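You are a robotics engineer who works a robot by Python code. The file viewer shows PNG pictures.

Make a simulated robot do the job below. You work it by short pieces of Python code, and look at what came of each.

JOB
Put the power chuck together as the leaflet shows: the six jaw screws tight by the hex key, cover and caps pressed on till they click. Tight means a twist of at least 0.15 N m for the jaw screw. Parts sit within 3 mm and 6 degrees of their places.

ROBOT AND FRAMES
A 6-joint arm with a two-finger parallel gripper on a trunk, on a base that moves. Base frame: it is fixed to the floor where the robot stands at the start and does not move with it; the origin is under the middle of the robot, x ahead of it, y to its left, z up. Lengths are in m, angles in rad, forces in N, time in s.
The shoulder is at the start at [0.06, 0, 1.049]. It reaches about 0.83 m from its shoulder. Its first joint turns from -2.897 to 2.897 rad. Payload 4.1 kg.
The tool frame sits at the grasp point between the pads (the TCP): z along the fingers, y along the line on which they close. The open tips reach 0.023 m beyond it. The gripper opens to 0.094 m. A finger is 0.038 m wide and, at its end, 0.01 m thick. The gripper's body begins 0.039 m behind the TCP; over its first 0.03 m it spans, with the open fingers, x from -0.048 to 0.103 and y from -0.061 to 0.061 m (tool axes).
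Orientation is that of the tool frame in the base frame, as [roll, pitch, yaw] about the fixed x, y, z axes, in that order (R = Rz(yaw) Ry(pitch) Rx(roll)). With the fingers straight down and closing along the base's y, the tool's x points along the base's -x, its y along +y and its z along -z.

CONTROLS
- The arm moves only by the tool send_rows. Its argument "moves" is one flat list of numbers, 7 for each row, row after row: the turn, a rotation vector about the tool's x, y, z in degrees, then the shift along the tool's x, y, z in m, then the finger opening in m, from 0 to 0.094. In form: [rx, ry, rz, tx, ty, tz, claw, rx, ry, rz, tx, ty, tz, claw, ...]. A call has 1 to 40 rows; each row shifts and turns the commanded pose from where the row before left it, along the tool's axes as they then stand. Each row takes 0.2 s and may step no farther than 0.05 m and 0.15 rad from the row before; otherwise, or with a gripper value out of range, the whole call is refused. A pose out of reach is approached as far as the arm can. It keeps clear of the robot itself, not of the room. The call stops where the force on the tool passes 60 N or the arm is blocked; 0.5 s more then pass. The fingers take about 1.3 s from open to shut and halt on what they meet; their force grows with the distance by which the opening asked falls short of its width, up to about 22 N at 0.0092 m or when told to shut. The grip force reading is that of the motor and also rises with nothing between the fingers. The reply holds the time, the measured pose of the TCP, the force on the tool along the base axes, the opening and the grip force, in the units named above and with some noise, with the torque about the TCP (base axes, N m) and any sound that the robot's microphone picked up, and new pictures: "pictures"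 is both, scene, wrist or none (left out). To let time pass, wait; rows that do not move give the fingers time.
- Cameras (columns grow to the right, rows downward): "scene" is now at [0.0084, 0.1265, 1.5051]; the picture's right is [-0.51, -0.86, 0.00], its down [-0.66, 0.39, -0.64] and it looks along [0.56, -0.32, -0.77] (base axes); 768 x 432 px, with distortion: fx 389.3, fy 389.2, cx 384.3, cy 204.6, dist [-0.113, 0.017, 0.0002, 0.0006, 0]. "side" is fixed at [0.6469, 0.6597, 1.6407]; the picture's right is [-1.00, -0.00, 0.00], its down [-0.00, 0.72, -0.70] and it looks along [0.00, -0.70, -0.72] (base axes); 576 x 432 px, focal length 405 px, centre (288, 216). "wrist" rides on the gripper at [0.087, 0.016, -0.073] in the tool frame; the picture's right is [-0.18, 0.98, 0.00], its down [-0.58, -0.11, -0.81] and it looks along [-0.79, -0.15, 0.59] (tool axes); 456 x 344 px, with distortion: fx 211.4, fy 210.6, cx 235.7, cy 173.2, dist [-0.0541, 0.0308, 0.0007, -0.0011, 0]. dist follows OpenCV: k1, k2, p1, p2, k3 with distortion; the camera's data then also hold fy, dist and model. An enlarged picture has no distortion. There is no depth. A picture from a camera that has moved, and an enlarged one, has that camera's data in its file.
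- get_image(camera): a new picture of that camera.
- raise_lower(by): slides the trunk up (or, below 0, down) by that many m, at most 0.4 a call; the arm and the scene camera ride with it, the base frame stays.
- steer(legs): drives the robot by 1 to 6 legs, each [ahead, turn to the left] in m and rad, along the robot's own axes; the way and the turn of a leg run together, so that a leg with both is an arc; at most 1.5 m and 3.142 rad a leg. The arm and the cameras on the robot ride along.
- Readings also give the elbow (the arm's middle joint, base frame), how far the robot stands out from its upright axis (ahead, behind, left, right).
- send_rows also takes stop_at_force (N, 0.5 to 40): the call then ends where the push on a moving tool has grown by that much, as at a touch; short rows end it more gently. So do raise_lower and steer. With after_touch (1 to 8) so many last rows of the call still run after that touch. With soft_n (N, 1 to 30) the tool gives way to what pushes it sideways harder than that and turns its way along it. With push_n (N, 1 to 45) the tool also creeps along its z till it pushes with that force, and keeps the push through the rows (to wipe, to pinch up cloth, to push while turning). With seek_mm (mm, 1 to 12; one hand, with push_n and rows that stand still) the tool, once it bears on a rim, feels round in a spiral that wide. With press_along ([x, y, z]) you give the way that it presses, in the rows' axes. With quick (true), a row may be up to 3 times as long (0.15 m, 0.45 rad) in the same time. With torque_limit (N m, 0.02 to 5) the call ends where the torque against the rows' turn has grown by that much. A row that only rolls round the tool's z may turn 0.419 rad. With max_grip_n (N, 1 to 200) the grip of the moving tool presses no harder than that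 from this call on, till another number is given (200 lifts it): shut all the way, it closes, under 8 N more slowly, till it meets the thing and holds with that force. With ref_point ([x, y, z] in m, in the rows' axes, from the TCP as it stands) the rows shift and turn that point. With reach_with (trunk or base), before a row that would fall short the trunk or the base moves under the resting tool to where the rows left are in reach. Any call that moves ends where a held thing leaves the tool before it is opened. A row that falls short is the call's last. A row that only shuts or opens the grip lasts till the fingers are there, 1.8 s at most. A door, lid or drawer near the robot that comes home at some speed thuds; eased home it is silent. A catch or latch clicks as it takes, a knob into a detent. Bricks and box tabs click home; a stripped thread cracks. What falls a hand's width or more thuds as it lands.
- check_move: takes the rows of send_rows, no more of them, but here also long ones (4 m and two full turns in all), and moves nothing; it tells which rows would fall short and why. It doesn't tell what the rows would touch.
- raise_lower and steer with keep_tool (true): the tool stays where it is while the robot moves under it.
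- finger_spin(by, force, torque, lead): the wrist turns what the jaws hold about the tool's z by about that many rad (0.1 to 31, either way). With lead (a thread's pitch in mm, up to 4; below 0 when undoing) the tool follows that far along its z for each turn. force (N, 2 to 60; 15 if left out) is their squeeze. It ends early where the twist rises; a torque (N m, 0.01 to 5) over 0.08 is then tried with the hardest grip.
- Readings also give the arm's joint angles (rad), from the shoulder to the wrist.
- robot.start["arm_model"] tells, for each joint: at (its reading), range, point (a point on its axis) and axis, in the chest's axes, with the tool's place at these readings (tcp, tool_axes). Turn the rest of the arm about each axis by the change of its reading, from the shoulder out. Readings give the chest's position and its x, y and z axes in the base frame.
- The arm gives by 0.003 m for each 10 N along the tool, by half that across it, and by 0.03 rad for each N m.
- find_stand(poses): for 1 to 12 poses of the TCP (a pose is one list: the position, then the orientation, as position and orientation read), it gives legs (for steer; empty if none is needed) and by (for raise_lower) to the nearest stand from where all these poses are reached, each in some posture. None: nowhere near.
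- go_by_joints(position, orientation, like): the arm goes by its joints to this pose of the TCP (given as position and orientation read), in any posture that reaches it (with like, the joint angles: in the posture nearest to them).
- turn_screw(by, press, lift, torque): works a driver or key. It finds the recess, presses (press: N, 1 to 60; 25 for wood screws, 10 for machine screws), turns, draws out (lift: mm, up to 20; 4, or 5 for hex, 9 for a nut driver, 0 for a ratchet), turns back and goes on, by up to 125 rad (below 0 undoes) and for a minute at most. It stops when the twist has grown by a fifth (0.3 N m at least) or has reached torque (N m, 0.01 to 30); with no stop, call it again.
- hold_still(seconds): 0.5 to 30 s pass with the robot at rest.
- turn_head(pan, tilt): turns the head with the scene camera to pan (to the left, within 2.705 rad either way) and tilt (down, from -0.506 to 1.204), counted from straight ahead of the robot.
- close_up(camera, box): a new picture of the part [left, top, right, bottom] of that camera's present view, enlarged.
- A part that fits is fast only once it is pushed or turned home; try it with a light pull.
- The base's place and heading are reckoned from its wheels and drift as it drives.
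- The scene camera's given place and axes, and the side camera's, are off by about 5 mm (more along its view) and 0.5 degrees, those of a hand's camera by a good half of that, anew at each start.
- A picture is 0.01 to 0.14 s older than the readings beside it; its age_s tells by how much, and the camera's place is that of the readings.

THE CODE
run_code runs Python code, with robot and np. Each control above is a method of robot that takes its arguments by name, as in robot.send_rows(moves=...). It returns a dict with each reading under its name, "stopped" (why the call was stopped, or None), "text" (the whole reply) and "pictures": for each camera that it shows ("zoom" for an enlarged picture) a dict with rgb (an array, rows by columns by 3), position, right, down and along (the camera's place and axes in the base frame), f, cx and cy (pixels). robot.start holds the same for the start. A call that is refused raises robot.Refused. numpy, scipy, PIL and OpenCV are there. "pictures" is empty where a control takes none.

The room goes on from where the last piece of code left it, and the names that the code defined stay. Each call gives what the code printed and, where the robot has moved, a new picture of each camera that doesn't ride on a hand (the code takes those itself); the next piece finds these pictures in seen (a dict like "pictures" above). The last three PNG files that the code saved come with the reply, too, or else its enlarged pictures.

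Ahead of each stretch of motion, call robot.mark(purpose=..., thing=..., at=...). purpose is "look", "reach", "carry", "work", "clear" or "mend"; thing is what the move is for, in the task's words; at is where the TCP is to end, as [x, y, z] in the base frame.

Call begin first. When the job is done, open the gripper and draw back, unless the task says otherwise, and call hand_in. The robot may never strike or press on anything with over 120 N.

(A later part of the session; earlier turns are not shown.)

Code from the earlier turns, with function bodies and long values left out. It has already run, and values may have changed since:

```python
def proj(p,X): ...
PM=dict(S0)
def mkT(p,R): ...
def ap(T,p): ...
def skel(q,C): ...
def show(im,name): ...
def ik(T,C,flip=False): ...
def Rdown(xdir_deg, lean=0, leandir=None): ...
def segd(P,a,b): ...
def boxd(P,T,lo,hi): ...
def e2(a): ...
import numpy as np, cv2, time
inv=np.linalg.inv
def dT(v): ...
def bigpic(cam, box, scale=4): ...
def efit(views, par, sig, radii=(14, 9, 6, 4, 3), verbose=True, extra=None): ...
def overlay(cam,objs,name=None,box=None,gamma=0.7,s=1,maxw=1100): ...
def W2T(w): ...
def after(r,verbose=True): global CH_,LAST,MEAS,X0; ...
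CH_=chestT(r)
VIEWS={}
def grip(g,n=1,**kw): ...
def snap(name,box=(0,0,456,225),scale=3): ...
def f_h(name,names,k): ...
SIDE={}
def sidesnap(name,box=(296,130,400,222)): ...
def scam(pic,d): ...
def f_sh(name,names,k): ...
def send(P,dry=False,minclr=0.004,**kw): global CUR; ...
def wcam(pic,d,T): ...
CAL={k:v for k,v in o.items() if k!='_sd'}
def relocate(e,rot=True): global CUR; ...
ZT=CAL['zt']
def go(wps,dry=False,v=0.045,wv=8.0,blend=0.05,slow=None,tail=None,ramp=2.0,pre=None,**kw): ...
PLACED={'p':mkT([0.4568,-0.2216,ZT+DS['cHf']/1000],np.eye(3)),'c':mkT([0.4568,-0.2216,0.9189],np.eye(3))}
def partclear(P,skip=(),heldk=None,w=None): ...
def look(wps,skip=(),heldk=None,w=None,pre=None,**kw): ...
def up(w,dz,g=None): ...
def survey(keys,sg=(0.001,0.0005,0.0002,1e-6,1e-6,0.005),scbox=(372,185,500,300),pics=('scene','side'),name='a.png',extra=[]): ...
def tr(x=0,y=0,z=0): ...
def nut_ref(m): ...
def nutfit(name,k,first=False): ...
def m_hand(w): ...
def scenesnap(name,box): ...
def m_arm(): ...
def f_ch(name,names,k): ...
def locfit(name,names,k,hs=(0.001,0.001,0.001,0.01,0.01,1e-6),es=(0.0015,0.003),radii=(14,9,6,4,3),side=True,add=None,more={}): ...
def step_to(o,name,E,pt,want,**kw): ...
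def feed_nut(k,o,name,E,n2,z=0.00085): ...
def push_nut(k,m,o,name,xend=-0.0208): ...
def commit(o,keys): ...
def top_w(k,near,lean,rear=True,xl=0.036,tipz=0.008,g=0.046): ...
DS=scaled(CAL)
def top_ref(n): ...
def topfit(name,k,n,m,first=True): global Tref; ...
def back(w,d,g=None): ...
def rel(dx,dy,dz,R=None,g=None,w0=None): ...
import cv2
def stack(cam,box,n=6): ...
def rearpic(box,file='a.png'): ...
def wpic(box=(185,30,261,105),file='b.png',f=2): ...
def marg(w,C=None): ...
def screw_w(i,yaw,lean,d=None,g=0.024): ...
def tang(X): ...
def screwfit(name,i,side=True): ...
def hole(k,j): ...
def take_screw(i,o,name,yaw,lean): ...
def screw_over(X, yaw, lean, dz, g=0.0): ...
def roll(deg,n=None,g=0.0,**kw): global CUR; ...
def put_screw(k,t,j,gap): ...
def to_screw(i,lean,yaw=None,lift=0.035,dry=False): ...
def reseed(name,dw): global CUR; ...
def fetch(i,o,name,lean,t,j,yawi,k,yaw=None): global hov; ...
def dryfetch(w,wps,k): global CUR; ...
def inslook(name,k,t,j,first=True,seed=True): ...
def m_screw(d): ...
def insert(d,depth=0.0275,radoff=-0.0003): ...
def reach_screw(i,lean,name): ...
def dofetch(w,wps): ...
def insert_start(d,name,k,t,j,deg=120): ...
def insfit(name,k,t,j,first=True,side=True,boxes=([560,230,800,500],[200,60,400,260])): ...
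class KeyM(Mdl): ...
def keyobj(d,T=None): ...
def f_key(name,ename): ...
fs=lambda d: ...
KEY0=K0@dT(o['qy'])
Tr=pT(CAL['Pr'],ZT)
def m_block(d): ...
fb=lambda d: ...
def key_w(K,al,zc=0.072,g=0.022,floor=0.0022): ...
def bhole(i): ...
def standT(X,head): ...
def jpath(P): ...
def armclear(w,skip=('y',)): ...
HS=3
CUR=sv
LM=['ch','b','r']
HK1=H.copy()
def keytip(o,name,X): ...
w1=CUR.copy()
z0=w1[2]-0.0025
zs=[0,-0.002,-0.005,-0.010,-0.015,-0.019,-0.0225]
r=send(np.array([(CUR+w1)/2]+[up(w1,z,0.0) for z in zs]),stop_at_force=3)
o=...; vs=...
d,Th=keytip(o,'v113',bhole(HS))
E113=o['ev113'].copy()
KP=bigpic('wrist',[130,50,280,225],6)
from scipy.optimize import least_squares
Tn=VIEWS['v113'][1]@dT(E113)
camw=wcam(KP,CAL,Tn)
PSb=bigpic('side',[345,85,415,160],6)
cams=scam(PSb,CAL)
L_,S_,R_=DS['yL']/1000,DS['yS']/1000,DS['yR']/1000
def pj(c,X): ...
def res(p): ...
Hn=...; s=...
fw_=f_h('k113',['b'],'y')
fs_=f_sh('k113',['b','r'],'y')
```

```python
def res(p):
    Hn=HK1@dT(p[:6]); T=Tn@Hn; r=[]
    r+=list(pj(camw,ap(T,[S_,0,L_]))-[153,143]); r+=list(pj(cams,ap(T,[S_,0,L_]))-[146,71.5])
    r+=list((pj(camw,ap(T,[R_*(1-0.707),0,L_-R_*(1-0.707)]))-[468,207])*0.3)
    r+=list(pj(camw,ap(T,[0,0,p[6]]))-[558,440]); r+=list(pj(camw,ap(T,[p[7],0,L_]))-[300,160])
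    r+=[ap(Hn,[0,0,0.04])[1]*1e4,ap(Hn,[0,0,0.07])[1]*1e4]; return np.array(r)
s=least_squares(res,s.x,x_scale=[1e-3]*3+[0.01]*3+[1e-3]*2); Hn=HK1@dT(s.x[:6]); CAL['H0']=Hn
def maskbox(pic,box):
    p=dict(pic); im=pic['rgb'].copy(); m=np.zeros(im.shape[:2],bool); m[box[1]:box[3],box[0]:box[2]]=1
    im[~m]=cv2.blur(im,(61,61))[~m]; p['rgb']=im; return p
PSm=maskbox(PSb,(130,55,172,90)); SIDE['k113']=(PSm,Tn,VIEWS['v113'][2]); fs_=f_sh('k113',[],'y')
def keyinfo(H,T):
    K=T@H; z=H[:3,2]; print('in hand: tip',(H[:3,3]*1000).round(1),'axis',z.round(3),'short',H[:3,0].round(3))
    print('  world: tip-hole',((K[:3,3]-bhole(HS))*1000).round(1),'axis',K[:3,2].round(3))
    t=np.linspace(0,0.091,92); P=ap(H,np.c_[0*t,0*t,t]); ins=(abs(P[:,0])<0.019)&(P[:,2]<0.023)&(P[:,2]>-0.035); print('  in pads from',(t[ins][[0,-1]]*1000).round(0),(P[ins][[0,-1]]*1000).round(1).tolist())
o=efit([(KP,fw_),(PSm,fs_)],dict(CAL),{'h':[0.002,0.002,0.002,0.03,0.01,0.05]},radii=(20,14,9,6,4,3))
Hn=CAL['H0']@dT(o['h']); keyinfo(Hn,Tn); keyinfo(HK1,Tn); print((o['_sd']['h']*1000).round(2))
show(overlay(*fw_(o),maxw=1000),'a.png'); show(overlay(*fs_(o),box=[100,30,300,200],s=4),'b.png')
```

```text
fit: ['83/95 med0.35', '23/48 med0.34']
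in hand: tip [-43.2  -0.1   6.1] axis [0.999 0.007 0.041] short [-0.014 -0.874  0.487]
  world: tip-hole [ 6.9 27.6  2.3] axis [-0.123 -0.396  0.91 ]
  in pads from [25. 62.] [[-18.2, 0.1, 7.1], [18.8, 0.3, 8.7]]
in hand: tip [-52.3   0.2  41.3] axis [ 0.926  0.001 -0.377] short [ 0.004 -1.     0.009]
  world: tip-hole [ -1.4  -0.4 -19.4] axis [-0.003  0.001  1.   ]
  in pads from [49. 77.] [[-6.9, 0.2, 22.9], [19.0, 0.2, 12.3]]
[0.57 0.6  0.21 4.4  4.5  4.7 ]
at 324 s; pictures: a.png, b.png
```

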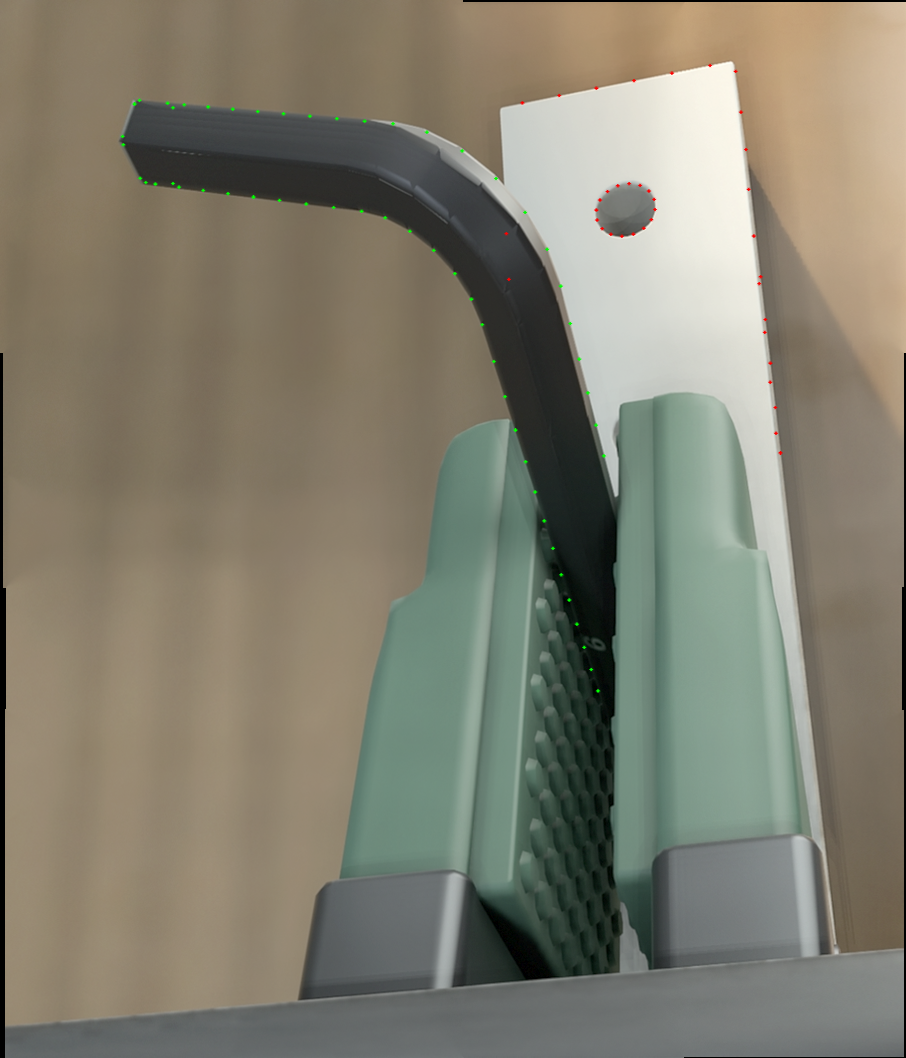

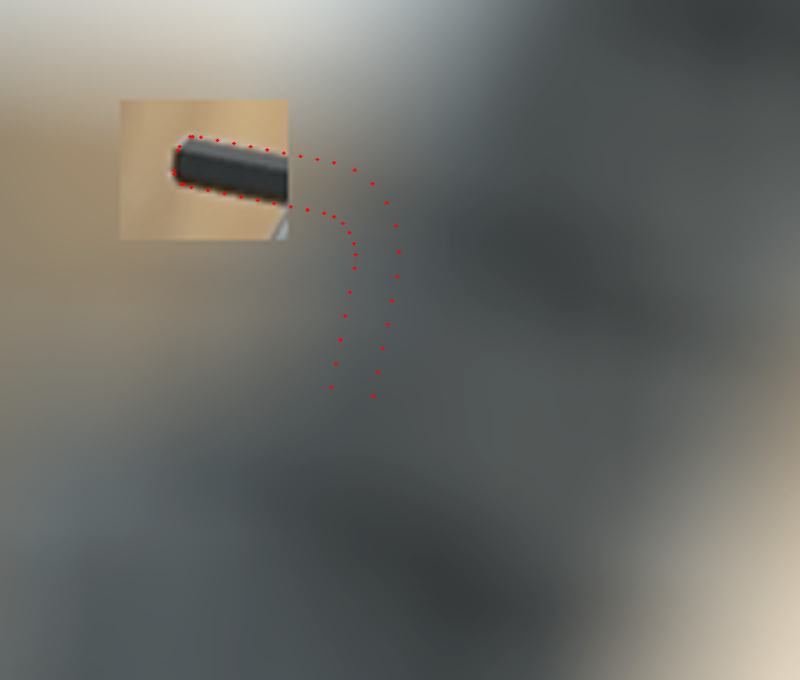

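```python
relocate(E113,rot=False); CAL['H0']=Hn.copy(); CAL['h']=np.zeros(6); H=Hn.copy()
def fingerlow(T,w):
    c=[[x,y,0.024] for x in (-0.019,0.019) for y in (-w/2-0.0105,w/2+0.0105)]; return ap(T,c)[:,2].min()
def keypts(K): 
    p,_=KeyM(DS).pts(np.array([1.,1,1])); return ap(K,p)
zwall=ZT+DS['rH']/1000; zfloor=ZT+DS['rh']/1000
for ro in (-15,-12,-8,0,8,12,15):
    w=np.array([0,0,0,253.98,-2.35,ro,0.]); R=W2T(w)[:3,:3]; K=R@H[:3,:3]
    w[:3]=KEY0[:3,3]-R@H[:3,3]; T=W2T(w); Kw=T@H; end=ap(Kw,[S_,0,L_])
    need=max(zfloor+0.0008-fingerlow(T,0.012), zwall+0.003-end[2]); w[2]+=need
    print(ro,'axis',K[:,2].round(3),'short',K[:,0].round(3),'lift finger %.1f short %.1f'%((zfloor+0.0008-fingerlow(T,0.012))*1000,(zwall+0.003-end[2])*1000),ik(W2T(w),CH_).round(2))
```

```text
-15 axis [-0.292 -0.956  0.003] short [ 0.686 -0.212 -0.696] lift finger 8.2 short 22.1 [ 1.16  1.07  1.29 -0.34  0.88 -2.53]
-12 axis [-0.29  -0.957  0.002] short [ 0.721 -0.22  -0.658] lift finger 7.6 short 20.9 [ 1.17  1.05  1.31 -0.29  0.84 -2.58]
-8 axis [-0.288 -0.958  0.001] short [ 0.763 -0.23  -0.603] lift finger 6.7 short 19.2 [ 1.19  1.04  1.33 -0.21  0.78 -2.66]
0 axis [-0.282 -0.959  0.   ] short [ 0.838 -0.247 -0.487] lift finger 4.6 short 15.6 [ 1.24  1.02  1.38 -0.02  0.7  -2.84]
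8 axis [-0.277 -0.961 -0.   ] short [ 0.896 -0.258 -0.36 ] lift finger 6.7 short 11.5 [ 1.28  1.02  1.41  0.21  0.65 -3.06]
12 axis [-0.274 -0.962 -0.   ] short [ 0.919 -0.262 -0.295] lift finger 7.7 short 9.4 [1.31 1.02 1.42 0.33 0.64 3.1 ]
15 axis [-0.272 -0.962 -0.   ] short [ 0.933 -0.264 -0.244] lift finger 8.3 short 7.7 [1.32 1.03 1.42 0.42 0.64 3.  ]
at 324 s; pictures: none, as the robot has not moved
```

```python
def layw(H,yaw,lean,ro,uv=(-0.008,0.0105),gap=0.0008):
    w=np.array([0,0,0,yaw,lean,ro,0.]); R=W2T(w)[:3,:3]
    mid=ap(Tr,[uv[0],uv[1],DS['rH']/1000+0.003]); w[:3]=mid-R@ap(H,[0,0,0.045]); T=W2T(w); Kw=T@H
    n=[zfloor+gap-fingerlow(T,0.016), zwall+0.003-ap(Kw,[S_,0,L_])[2], zwall+0.003-ap(Kw,[0,0,0.006])[2]]; w[2]+=max(n)
    print('gaps finger/short/tip',((max(n)-np.array(n))*1000).round(1),'mid above seat %.1f'%(max(n)*1000),ik(W2T(w),CH_).round(2)); return w
for yw,ln,ro in ((243,-2.35,9),(243,-4,9),(241,-3,11),(240,-2.35,12)): wl=layw(H,yw,ln,ro)
wl=layw(H,241,-3,11); hov=up(wl,0.012,0.0)
w2=[up(CUR,0.035,0.0), np.r_[0.31,-0.505,0.968,244,-40,0,0], np.r_[0.255,-0.495,0.955,242,-8,8,0], up(hov,0.02,0.0), hov]
P2=look(w2,w=0.007,blend=0.04,wv=6.5); jpath(P2); print([float(armclear(x)) for x in P2])
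print('key low',np.array([keypts(W2T(x)@H)[:,2].min() for x in P2]).round(3))
```

```text
gaps finger/short/tip [ 3.7  0.  11.2] mid above seat 11.2 [ 1.27  1.01  1.43  0.22  0.61 -2.87]
gaps finger/short/tip [1.8 0.  8.7] mid above seat 9.8 [ 1.27  1.01  1.45  0.21  0.56 -2.86]
gaps finger/short/tip [1.4 0.  9.2] mid above seat 9.6 [ 1.28  1.01  1.45  0.28  0.56 -2.89]
gaps finger/short/tip [1.3 0.  9.6] mid above seat 9.6 [ 1.29  1.01  1.45  0.31  0.57 -2.91]
gaps finger/short/tip [1.4 0.  9.2] mid above seat 9.6 [ 1.28  1.01  1.45  0.28  0.56 -2.89]
rows 14 leaf clr 0.156 joint margin [1.58 1.02 0.85 0.55 1.14 0.12] max dq 0.34
parts ((0.01, 'r', 2, 13), 0.352)
[  0.34   -0.511   0.925 254.    -68.      0.      0.   ] [ 0.88  1.04  1.68 -2.32  0.87 -0.33]
[  0.337  -0.511   0.95  253.005 -65.215   0.      0.   ] [ 0.88  0.96  1.71 -2.24  0.8  -0.4 ]
[  0.331  -0.509   0.955 250.884 -59.276   0.      0.   ] [ 0.9   0.91  1.71 -2.1   0.69 -0.52]
[  0.324  -0.508   0.959 248.763 -53.337   0.      0.   ] [ 0.91  0.88  1.69 -1.92  0.59 -0.69]
[  0.318  -0.507   0.963 246.642 -47.398   0.      0.   ] [ 0.93  0.85  1.67 -1.68  0.51 -0.91]
[  0.311  -0.505   0.966 244.719 -41.402   0.185   0.   ] [ 0.96  0.83  1.63 -1.39  0.46 -1.18]
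[  0.302  -0.504   0.966 243.712 -35.27    1.189   0.   ] [ 1.    0.82  1.61 -1.09  0.42 -1.48]
[  0.291  -0.502   0.964 243.323 -29.162   2.71    0.   ] [ 1.04  0.82  1.59 -0.76  0.4  -1.82]
[  0.281  -0.5     0.961 242.941 -23.055   4.236   0.   ] [ 1.09  0.82  1.55 -0.43  0.42 -2.16]
[  0.27   -0.498   0.959 242.559 -16.948   5.763   0.   ] [ 1.14  0.84  1.51 -0.17  0.49 -2.43]
[  0.259  -0.495   0.955 242.156 -10.857   7.344   0.   ] [ 1.18  0.86  1.46  0.02  0.59 -2.61]
[  0.241  -0.484   0.932 241.459  -5.297   9.622   0.   ] [ 1.24  0.9   1.46  0.18  0.62 -2.78]
[  0.229  -0.474   0.904 241.002  -3.008  10.995   0.   ] [ 1.28  0.95  1.47  0.26  0.6  -2.88]
[  0.229  -0.474   0.893 241.     -3.     11.      0.   ] [ 1.28  0.98  1.46  0.27  0.58 -2.89]
[0.031, 0.053, 0.072, 0.092, 0.113, 0.135, 0.145, 0.15, 0.155, 0.16, 0.16, 0.139, 0.11, 0.099]
key low [0.881 0.906 0.913 0.919 0.925 0.931 0.933 0.934 0.936 0.937 0.938 0.913 0.884 0.873]
at 324 s; pictures: none, as the robot has not moved
```

```python
wl=layw(H,241,-4.5,11); hov=up(wl,0.010,0.0)
w2=[up(CUR,0.035,0.0), np.r_[0.31,-0.505,0.968,244,-40,0,0], np.r_[0.255,-0.495,0.955,242,-9,8,0], up(hov,0.02,0.0), hov]
robot.mark(purpose='mend',thing='hex key',at=list(wl[:3]))
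r=go(w2,blend=0.04,wv=6.5); print(LAST['joint angles'])
snap('v114'); sidesnap('v114',(360,90,440,170))
o,vs=locfit('v114',LM,'y',hs=(0.0007,0.0007,0.0007,0.015,0.01,0.02),es=(0.003,0.008),radii=(30,20,14,9,6,4,3))
Tn=W2T(CUR)@dT(o['ev114']); Hn=CAL['H0']@dT(o['h']); keyinfo(Hn,Tn)
show(overlay(*vs[0][1](o),maxw=1300),'a.png'); show(overlay(*vs[1][1](o),box=[150,120,420,390],s=3),'b.png')
```

```text
gaps finger/short/tip [0.  0.4 7.3] mid above seat 8.7 [ 1.27  1.    1.47  0.27  0.53 -2.89]
rows 14 leaf clr 0.156 joint margin [1.59 1.02 0.85 0.55 1.14 0.12] max dq 0.34
t 326.8 tcp [  0.2301  -0.4744   0.8889 241.1641  -4.5027  11.1655] err mm [ 1.4 -0.6 -1.1] deg [ 0.18 -0.03 -0.16] F [-0.1, -0.3, 0.2] M [0.02, 0.0, -0.01] w 0.0056 13.4 cz 1.157  
   >> joints allow a turn about the tool's z of: [5.76, 0.0]
[1.274, 0.983, 0.0, 1.478, 0.269, 0.539, -2.89]
fit: ['246/269 med0.30', '476/503 med0.35']
e mm [0.5 0.8 2.9] deg [ 0.11 -0.08 -0.02] sd [0.1  0.07 0.2 ] h mm [ 0.4 -0.6 -0.1] deg [-0.18 -0.02  0.4 ] sd [0.27 0.34 0.12]
in hand: tip [-43.4  -0.1   6.9] axis [0.999 0.005 0.038] short [-0.014 -0.877  0.48 ]
  world: tip-hole [-86.6  91.1   7.5] axis [-0.482 -0.875  0.039]
  in pads from [25. 62.] [[-18.4, -0.0, 7.8], [18.6, 0.2, 9.2]]
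at 327 s; pictures: scene, side, a.png, b.png
```

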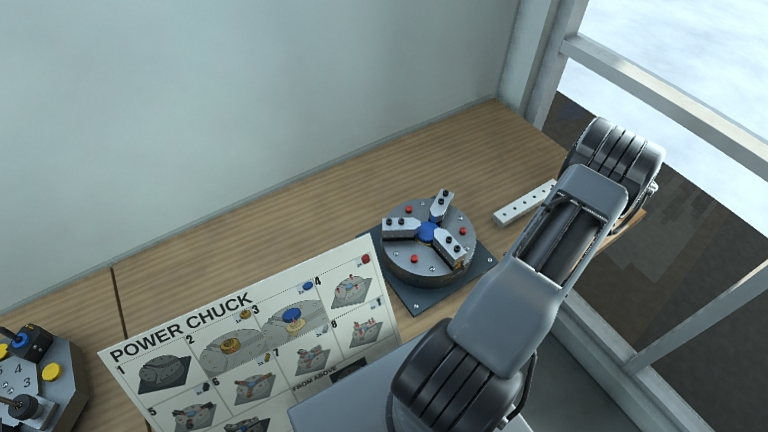

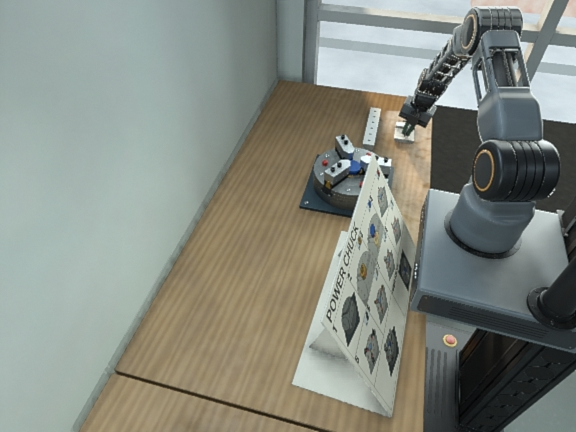

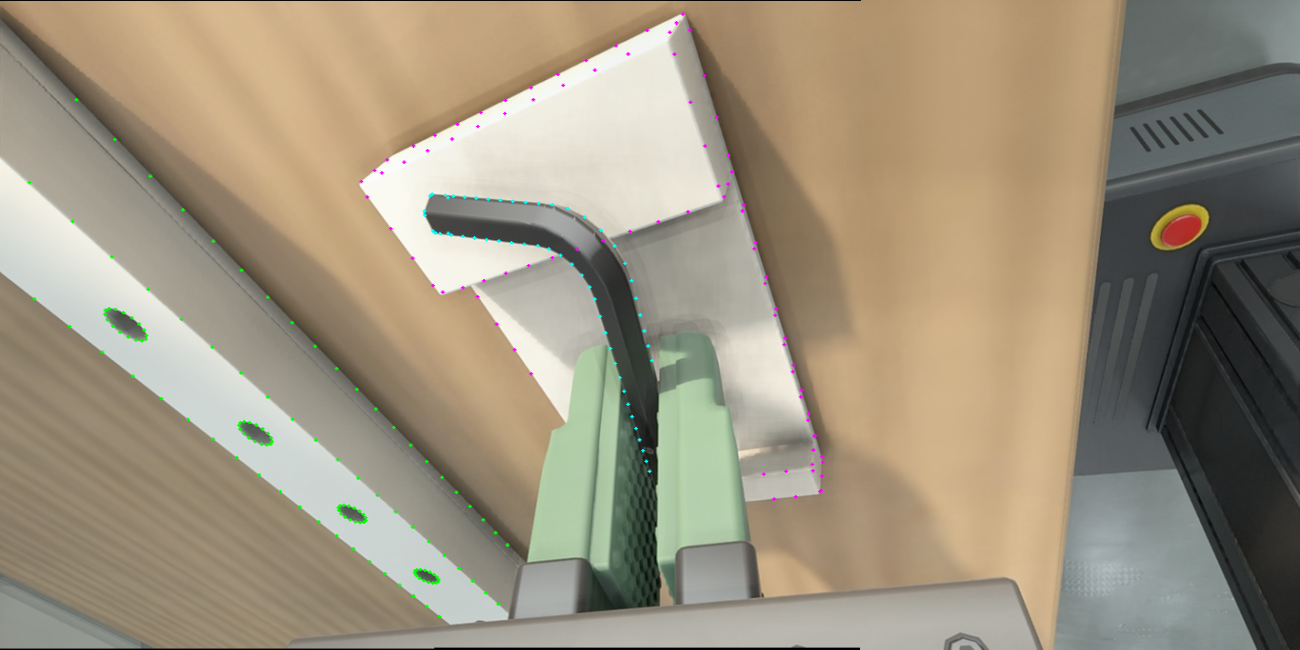

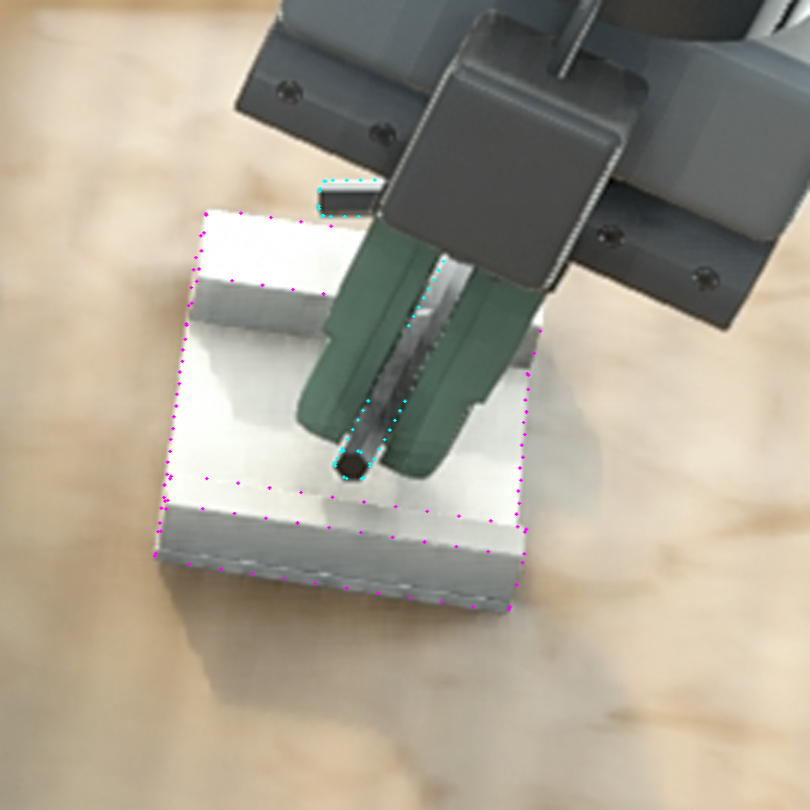

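```python
relocate(o['ev114'],rot=False); H=Hn.copy(); CAL['H0']=H; CAL['h']=np.zeros(6)
wl=layw(H,241,-4.5,11,gap=0.001); print((wl-CUR)[:3]*1000)
r=go([wl],v=0.006,tail=[0.0,0.016],max_grip_n=200)
snap('v115'); sidesnap('v115',(360,90,440,170))
Kg=W2T(CUR)@H; hd=np.arctan2(Kg[1,2],Kg[0,2]); zz=np.r_[e2(hd),0]; xx=np.array([-zz[1],zz[0],0]); X=Kg[:3,3].copy(); X[2]=KEY0[2,3]
PLACED['y']=mkT(X,np.stack([xx,[0,0,1.],zz],1))
o,vs=locfit('v115',LM,None,es=(0.002,0.005),radii=(30,20,14,9,6,4,3),more={'qy':[0.003,0.0003,0.003,0.003,0.05,0.01]})
print((o['qy'][:3]*1000).round(1),np.degrees(o['qy'][3:]).round(1))
show(overlay(*vs[0][1](o),maxw=1300),'a.png'); show(overlay(*vs[1][1](o),box=[150,120,420,390],s=3),'b.png')
```

```text
gaps finger/short/tip [0.  0.3 6.8] mid above seat 8.3 [ 1.28  1.    1.47  0.27  0.53 -2.89]
[ 0.3631  0.501  -6.8597]
t 328.3 tcp [  0.2302  -0.4731   0.8829 241.1245  -4.4293  11.116 ] err mm [1.8 0.6 2.7] deg [ 0.13 -0.09 -0.11] F [0.3, -0.4, -0.1] M [0.04, 0.03, 0.0] w 0.0166 0.1 cz 1.157  
   >> mean force: [0.11, 0.1, 0.02] | joints allow a turn about the tool's z of: [5.76, 0.0]
fit: ['259/287 med0.38', '501/523 med0.34']
e mm [-0.1 -0.6 -1.8] deg [ 0.14 -0.08 -0.02] sd [0.09 0.06 0.19] 
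[ 1.5 -0.  -0.1] [-0.1 -0.3 -0.2]
at 328 s; pictures: scene, side, a.png, b.png
```

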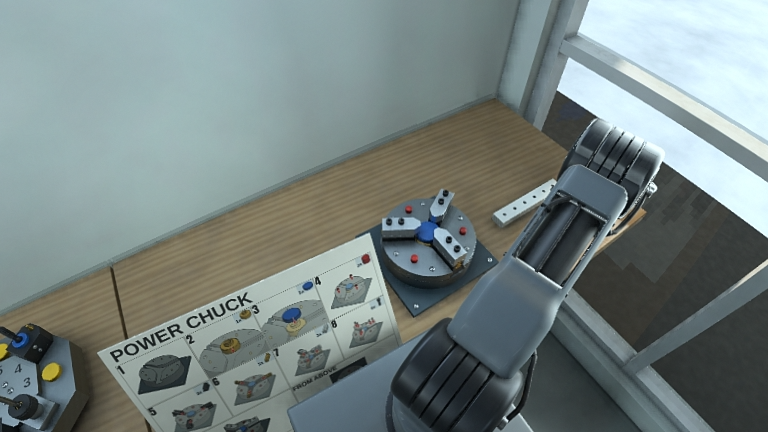

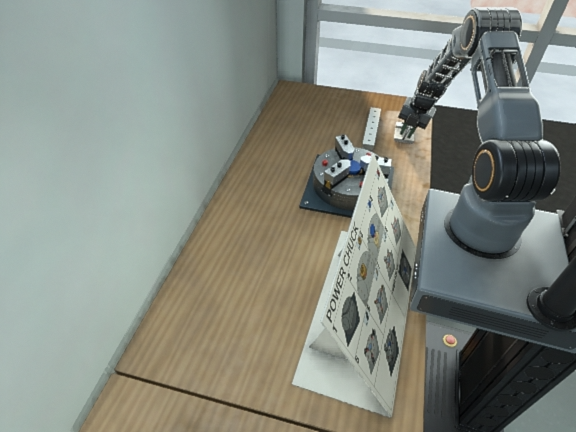

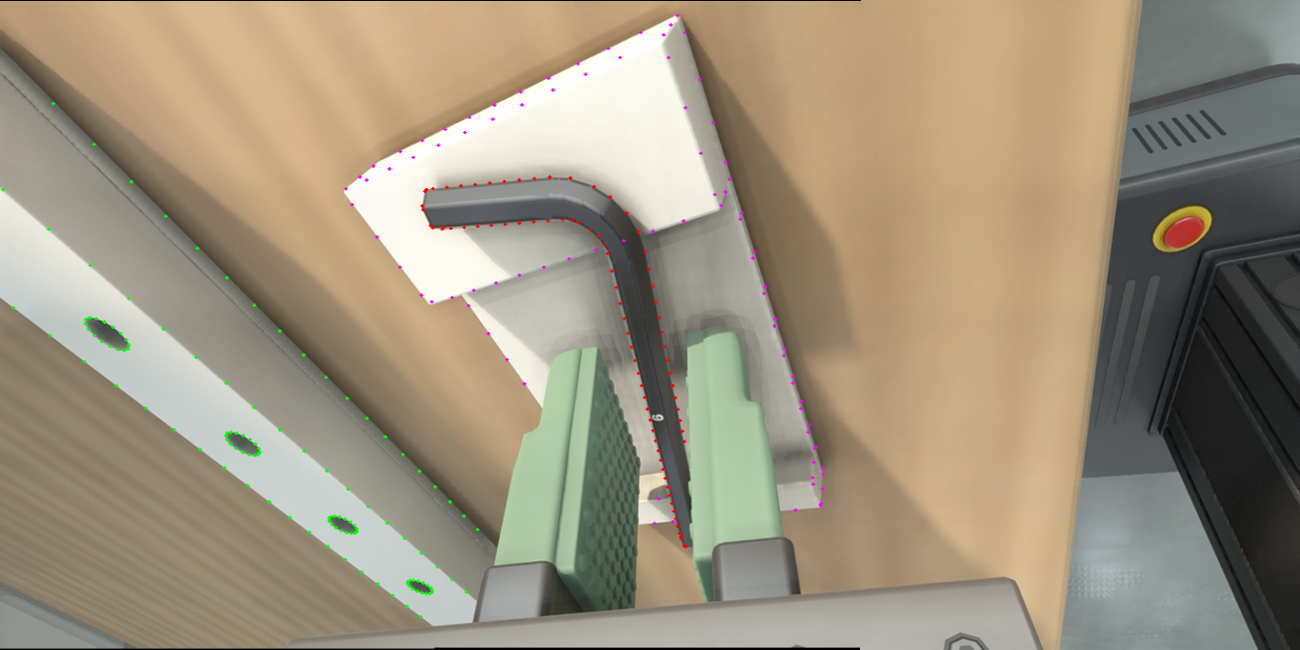

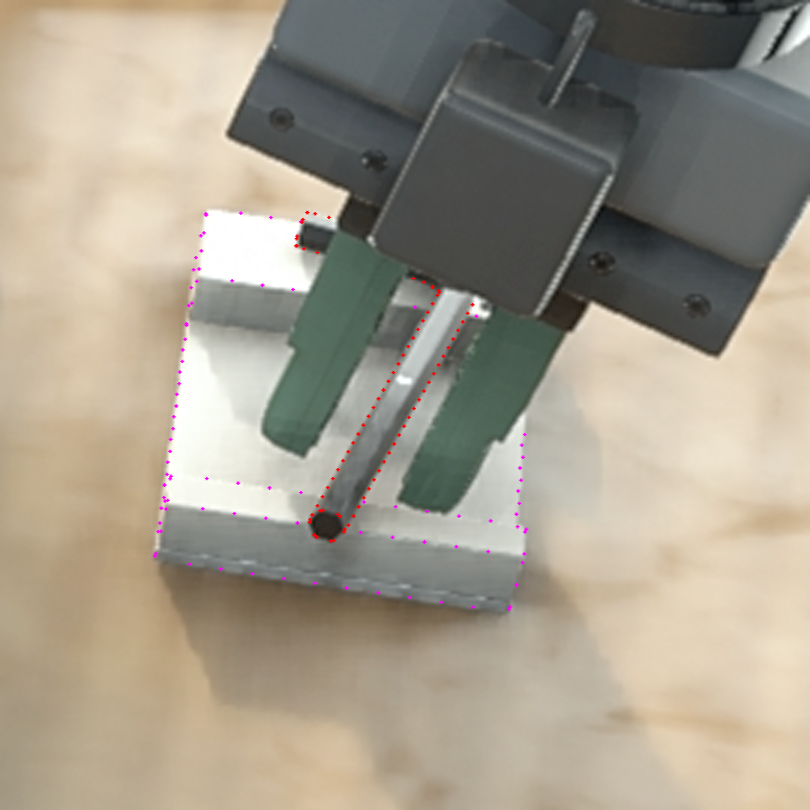

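```python
commit(o,['y']); KEY1=PLACED['y'].copy(); relocate(o['ev115'],rot=False)
gk=key_w(KEY1,22,zc=0.070,g=0.016); H=inv(W2T(gk))@KEY1; print(gk,marg(gk))
eyeS=scam(PM,CAL)['position'] if 'position' in scam(PM,CAL) else None; print(eyeS); eyeC=seen['scene']['position']; print(eyeC)
def vis(w,X,eye):
    q=ik(W2T(w),CH_); t=np.linspace(0.008,0.9,200)[:,None]; dv=np.array(eye)-X; P=X+t*dv/np.linalg.norm(dv)
    s=skel(q,CH_); T=W2T(w)
    return round(min(segd(P,s['sh'],s['el'])-0.06,segd(P,s['el'],s['fa'])-0.058,segd(P,s['fa'],s['wr'])-0.045,segd(P,s['wr'],s['fl'])-0.045,boxd(P,T,[-0.027,-0.046,-0.11],[0.027,0.046,-0.039]),boxd(P,T,[-0.048,-0.014,-0.085],[0,0.014,-0.045]),boxd(P,T,[-0.02,-0.019,-0.039],[0.02,0.019,0.024])),3)
for i in (1,2,3):
    for psi in (190,200,210,220):
        T=standT(bhole(i)-[0,0,0.0178],psi+90)@inv(H); w=np.r_[T[:3,3],psi,-68,0,0]
        if marg(w) is None: print(i,psi,None); continue
        wh=up(w,0.021,0.); X=bhole(i)+[0,0,0.002]
        print(i,psi,marg(w)[1],partclear(np.array([w]),('y',),None,0.03)[0],armclear(w),'vis',vis(wh,X,eyeS),vis(wh,X,eyeC))
```

```text
y r 297.3; 
[  0.2218  -0.4913   0.8823 240.7771  22.       0.       0.016 ] (array([1.57, 0.68, 0.68, 2.69, 0.61, 0.26]), array([ 1.3 ,  1.37,  0.72,  0.17,  1.4 , -2.74]), np.float64(0.178))
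[0.6559 0.6521 1.6423]
[0.2107 0.2104 1.6135]
1 190 [ 0.69  1.41  0.87 -1.03  1.6  -0.78] (0.0177, 'b', 4, 0) 0.045 vis 0.019 0.007
1 200 [ 0.67  1.3   1.11 -1.14  1.44 -0.72] (0.0174, 'b', 4, 0) 0.033 vis 0.019 0.004
1 210 [ 0.66  1.22  1.3  -1.29  1.3  -0.65] (0.0123, 'ch', 0, 0) 0.005 vis 0.013 0.001
1 220 [ 0.66  1.15  1.47 -1.46  1.19 -0.57] (0.005, 'ch', 0, 0) -0.023 vis 0.0 -0.004
2 190 [ 0.73  1.55  0.57 -1.06  1.64 -0.93] (0.0177, 'b', 4, 0) 0.048 vis 0.02 0.011
2 200 [ 0.71  1.39  0.92 -1.16  1.45 -0.82] (0.0158, 'b', 0, 0) 0.047 vis 0.02 0.01
2 210 [ 0.71  1.28  1.16 -1.3   1.29 -0.74] (0.0137, 'b', 0, 0) 0.034 vis 0.013 0.006
2 220 [ 0.71  1.2   1.34 -1.48  1.17 -0.65] (0.0137, 'b', 0, 0) 0.005 vis 0.001 0.0
3 190 None
3 200 [ 0.76  1.51  0.66 -1.17  1.47 -0.97] (0.0144, 'b', 0, 0) 0.056 vis 0.021 0.011
3 210 [ 0.75  1.36  0.98 -1.31  1.29 -0.85] (0.0137, 'b', 0, 0) 0.052 vis 0.013 0.012
3 220 [ 0.76  1.26  1.2  -1.48  1.15 -0.75] (0.0137, 'b', 0, 0) 0.037 vis 0.002 0.005
at 328 s; pictures: none, as the robot has not moved
```

```python
HS=2; PSI=203.0
gk=key_w(KEY1,22,zc=0.070,g=0.018); mid=(CUR+gk)/2; mid[2]+=0.004; mid[6]=0.02
wps=[mid,gk]
P=look(wps,blend=0.01,wv=6); print([round((fingerlow(W2T(x),x[6])-zfloor)*1000,1) for x in P])
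assert partclear(P)[0][0]>0.002 and min(fingerlow(W2T(x),x[6])-zfloor for x in P)>0.001
robot.mark(purpose='mend',thing='hex key',at=list(gk[:3]))
r=go(wps,blend=0.01,wv=6)
snap('v116'); sidesnap('v116',(360,90,440,170))
o,vs=locfit('v116',LM,None,es=(0.002,0.005),radii=(30,20,14,9,6,4,3),more={'qy':[0.0005,0.0002,0.0005,0.002,0.005,0.003]})
Tn=W2T(CUR)@dT(o['ev116']); keyinfo(inv(Tn)@KEY1@dT(o['qy']),Tn); print('finger over floor',(fingerlow(Tn,0.018)-zfloor)*1000)
show(overlay(*vs[0][1](o),maxw=1300),'a.png')
```

```text
rows 7 leaf clr 0.178 joint margin [1.57 0.69 0.68 2.61 0.61 0.13] max dq 0.18
parts ((0.0038, 'r', 2, 6), 0.467)
[np.float64(3.7), np.float64(6.0), np.float64(6.6), np.float64(5.9), np.float64(4.0), np.float64(2.6), np.float64(2.2)]
t 330.3 tcp [  0.2238  -0.4898   0.8834 240.97    22.3291   0.4207] err mm [2.  1.5 1. ] deg [ 0.35 -0.33 -0.18] F [0.6, 0.1, -0.3] M [0.01, 0.01, 0.0] w 0.0189 0.0 cz 1.157  
   >> joints allow a turn about the tool's z of: [5.76, -0.175]
fit: ['269/308 med0.37', '502/528 med0.35']
e mm [0.2 0.1 0.1] deg [ 0.2  -0.33  0.01] sd [0.09 0.05 0.18] 
in hand: tip [-50.1   0.   40.4] axis [ 0.925 -0.003 -0.381] short [ 0.    -1.     0.007]
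  world: tip-hole [-94.6  56.5  -5.7] axis [-0.487 -0.873  0.001]
  in pads from [46. 74.] [[-7.6, -0.1, 22.9], [18.3, -0.2, 12.2]]
finger over floor 1.9445928578302185
at 330 s; pictures: scene, side, a.png
```

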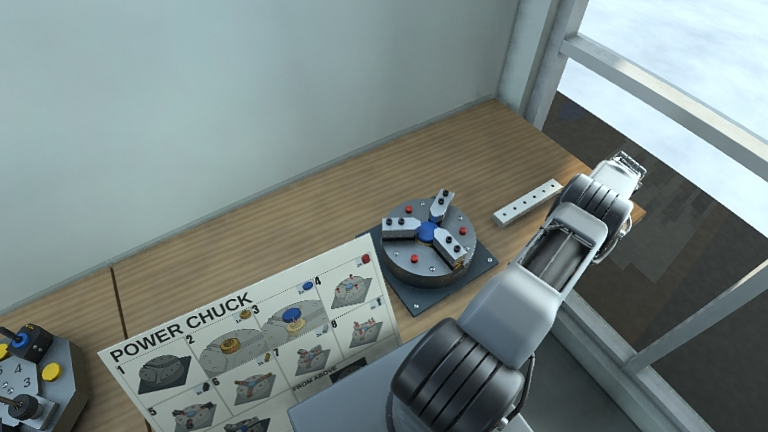

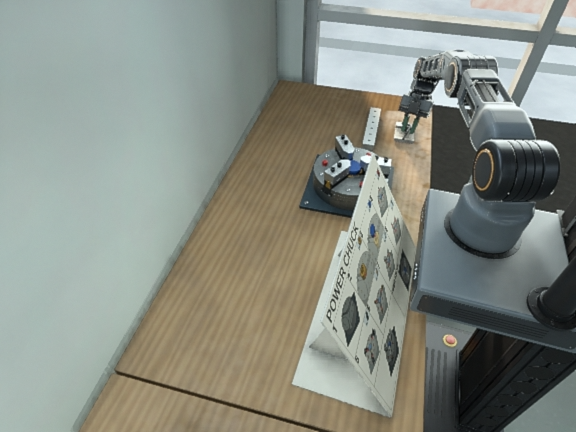

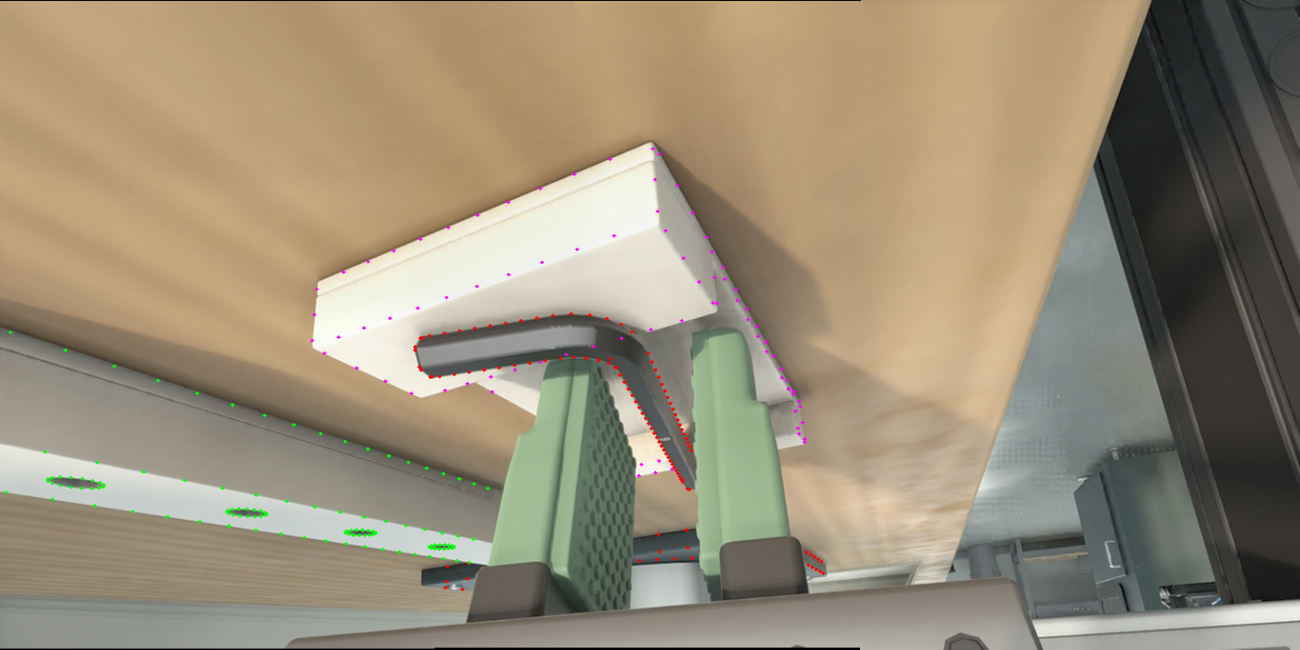

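```python
commit(o,['y']); KEY1=PLACED['y'].copy(); Tn=W2T(CUR)@dT(o['ev116']); CAL['H0']=inv(Tn)@KEY1; CAL['h']=np.zeros(6); del PLACED['y']
relocate(o['ev116'],rot=False)
r=grip(0.0,max_grip_n=200)
snap('v117'); sidesnap('v117',(360,90,440,170))
o,vs=locfit('v117',LM,'y',hs=(0.0005,0.0005,0.0005,0.01,0.01,0.05),es=(0.001,0.006),radii=(24,14,9,6,4,3))
show(overlay(*vs[0][1](o),box=[350,200,850,600],s=2),'a.png')
CAL['h']=o['h']; H=CAL['H0']@dT(CAL['h'])
Rt=Rdown(PSI,-68); print('key axis when upright',np.degrees((Rt@H[:3,2])[:2]))
c=bhole(HS)+[0,0,0.009]-Rt@H[:3,3]; ws=np.r_[c,PSI,-68,0,0]; ws[:3]-=0.003*tang(ap(W2T(ws),[0,0,-0.177]))
w2=[up(CUR,0.03,0.0), np.r_[0.275,-0.49,0.965,228,-8,0,0], up(ws,0.025,0.0), ws]
P2=look(w2,w=0.007,blend=0.05,wv=7); jpath(P2); print([float(armclear(x)) for x in P2])
print('key low',np.array([keypts(W2T(x)@H)[:,2].min() for x in P2]).round(3))
```

```text
y r 297.1; 
t 330.9 tcp [  0.2238  -0.4899   0.8835 240.971   22.301    0.4275] err mm [2.2 1.4 1.3] deg [ 0.35 -0.3  -0.18] F [-0.2, -0.2, 0.9] M [-0.01, 0.02, -0.02] w 0.0063 21.8 cz 1.157  
   >> mean force: [-0.08, 0.14, 0.23] | joints allow a turn about the tool's z of: [5.76, -0.175]
fit: ['286/317 med0.31', '490/514 med0.35']
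e mm [ 0.   0.  -0.2] deg [ 0.23 -0.27  0.  ] sd [0.09 0.05 0.16] h mm [-0. -0. -0.] deg [ 0.07 -0.3   0.28] sd [0.2  0.31 0.22]
key axis when upright [0.2443 0.2773]
rows 17 leaf clr 0.110 joint margin [1.57 0.71 0.7  1.66 0.6  0.27] max dq 0.24
parts ((0.0097, 'r', 4, 0), 0.268)
[  0.222  -0.491   0.893 240.777  22.      0.      0.   ] [ 1.3   1.35  0.74  0.17  1.41 -2.74]
[  0.228  -0.491   0.917 239.275  18.473   0.      0.   ] [ 1.28  1.23  0.88  0.16  1.32 -2.7 ]
[  0.239  -0.491   0.93  236.584  12.156   0.      0.   ] [ 1.25  1.12  1.05  0.13  1.16 -2.62]
[  0.25   -0.491   0.941 233.894   5.839   0.      0.   ] [ 1.21  1.03  1.17  0.07  1.02 -2.52]
[  0.262  -0.49    0.952 231.203  -0.478   0.      0.   ] [ 1.17  0.96  1.27 -0.01  0.9  -2.38]
[  0.272  -0.49    0.961 228.522  -6.799   0.      0.   ] [ 1.13  0.91  1.35 -0.12  0.81 -2.21]
[  0.282  -0.49    0.965 225.864 -13.13    0.      0.   ] [ 1.08  0.88  1.4  -0.27  0.74 -2.01]
[  0.291  -0.49    0.965 223.222 -19.467   0.      0.   ] [ 1.03  0.87  1.44 -0.46  0.71 -1.78]
[  0.301  -0.49    0.965 220.581 -25.805   0.      0.   ] [ 0.98  0.87  1.46 -0.64  0.72 -1.54]
[  0.31   -0.489   0.965 217.94  -32.143   0.      0.   ] [ 0.93  0.89  1.45 -0.81  0.76 -1.33]
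[  0.319  -0.489   0.965 215.299 -38.481   0.      0.   ] [ 0.89  0.92  1.43 -0.94  0.84 -1.15]
[  0.328  -0.489   0.965 212.659 -44.819   0.      0.   ] [ 0.84  0.97  1.4  -1.03  0.95 -1.03]
[  0.337  -0.489   0.965 210.018 -51.157   0.      0.   ] [ 0.8   1.02  1.34 -1.1   1.06 -0.93]
[  0.346  -0.489   0.965 207.377 -57.495   0.      0.   ] [ 0.77  1.08  1.27 -1.14  1.19 -0.87]
[  0.355  -0.488   0.964 204.736 -63.833   0.      0.   ] [ 0.73  1.16  1.17 -1.18  1.32 -0.84]
[  0.361  -0.488   0.951 203.    -68.      0.      0.   ] [ 0.72  1.25  1.08 -1.2   1.4  -0.82]
[  0.361  -0.488   0.94  203.    -68.      0.      0.   ] [ 0.72  1.28  1.06 -1.2   1.4  -0.82]
[0.093, 0.119, 0.134, 0.148, 0.161, 0.164, 0.163, 0.158, 0.153, 0.147, 0.13, 0.111, 0.096, 0.084, 0.077, 0.068, 0.062]
key low [0.872 0.892 0.898 0.903 0.908 0.912 0.912 0.908 0.905 0.902 0.901 0.9   0.9   0.901 0.901 0.89  0.879]
at 331 s; pictures: scene, side, a.png
```

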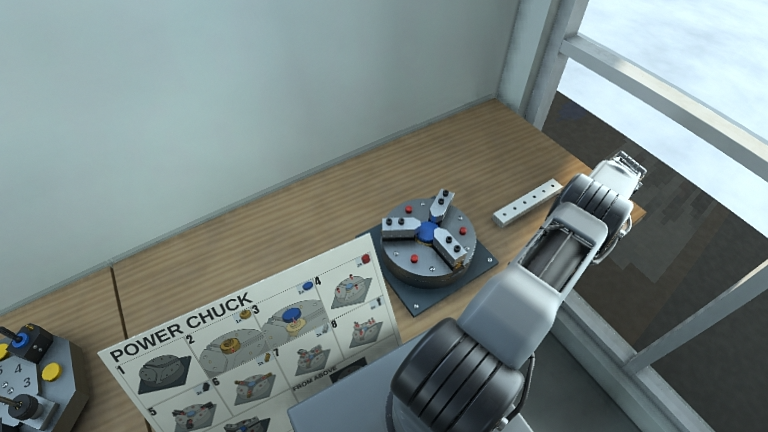

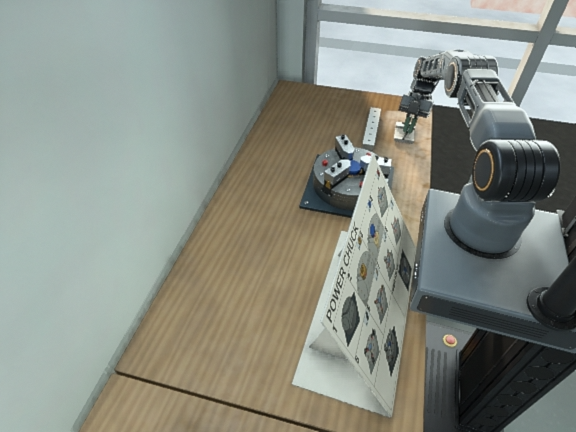

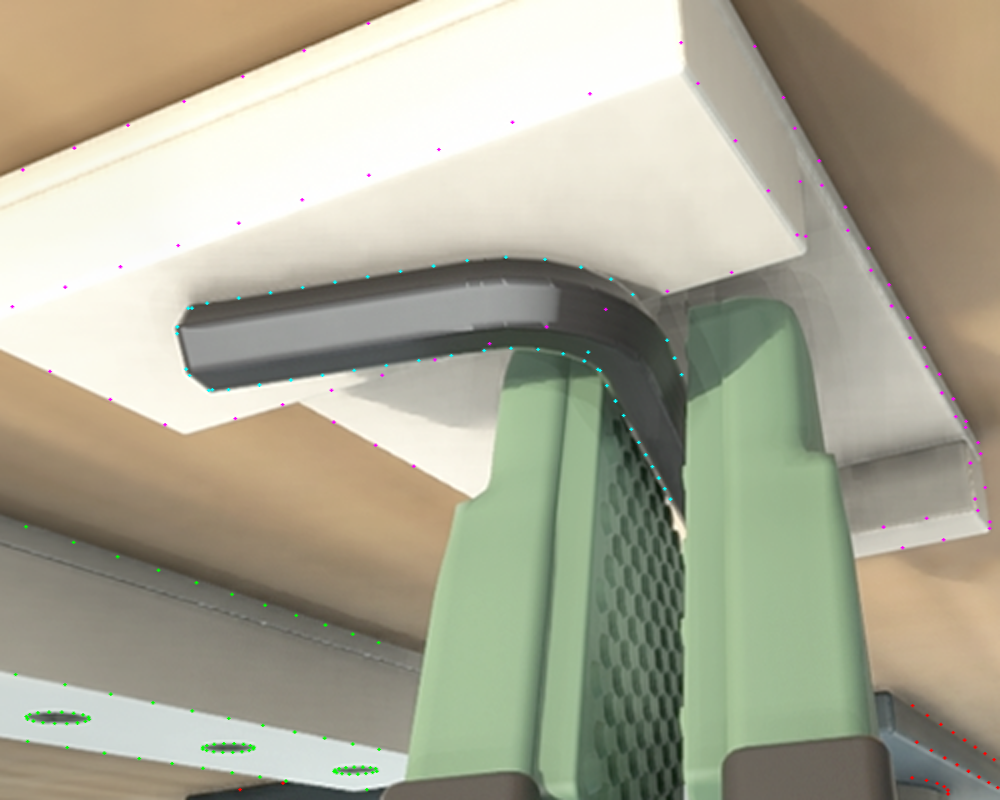

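```python
robot.mark(purpose='carry',thing='hex key',at=list(ws[:3]-[0,0,0.027]))
r=go(w2,blend=0.05,wv=7)
def keylook(name,first=True,X=None):
    snap(name,(0,0,456,260)); sidesnap(name,(340,95,420,165)); scenesnap(name,(485,150,585,240))
    o,vs=locfit(name,LM,'y',hs=(0.0003,0.0003,0.0003,0.005,0.003,0.03),es=(0.003,0.008),radii=(30,20,14,9,6,4,3) if first else (20,14,9,6,4,3))
    d,Th=keytip(o,name,bhole(HS) if X is None else X)
    show(overlay(*vs[0][1](o),maxw=1000),'a.png')
    for v,f in zip(vs[1:],('b.png','c.png')):
        c,ob=v[1](o); u,vv=pj(c,Th[:3,3]+[0,0,0.005]); show(overlay(c,ob,box=[int(u-70),int(vv-70),int(u+70),int(vv+70)],s=5),f)
    return o,d,Th
o,d,Th=keylook('v118')
```

```text
rows 17 leaf clr 0.110 joint margin [1.57 0.71 0.7  1.66 0.6  0.27] max dq 0.24
t 334.7 tcp [  0.3635  -0.486    0.9419 203.5918 -67.7797  -0.5942] err mm [2.3 2.3 1.7] deg [-0.05 -0.22 -0.22] F [-0.1, -0.2, -1.3] M [0.01, 0.01, 0.04] w 0.0063 21.5 cz 1.157  
   >> joints allow a turn about the tool's z of: [3.84, -2.094]
fit: ['221/232 med0.20', '656/691 med0.36', '291/294 med0.13']
e mm [ 0.8  0.5 -1.8] deg [-0.12 -0.35 -0.32] sd [0.16 0.21 0.14] h mm [-0.  -0.1 -0.1] deg [ 0.05 -0.3   0.11] sd [0.18 0.16 0.18]
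tip-target mm [-1.36 -0.17 10.22] tang -1.37 rad -0.13 tilt [ 0.08 -0.17] head -67.2
at 335 s; pictures: scene, side, a.png, b.png, c.png
```

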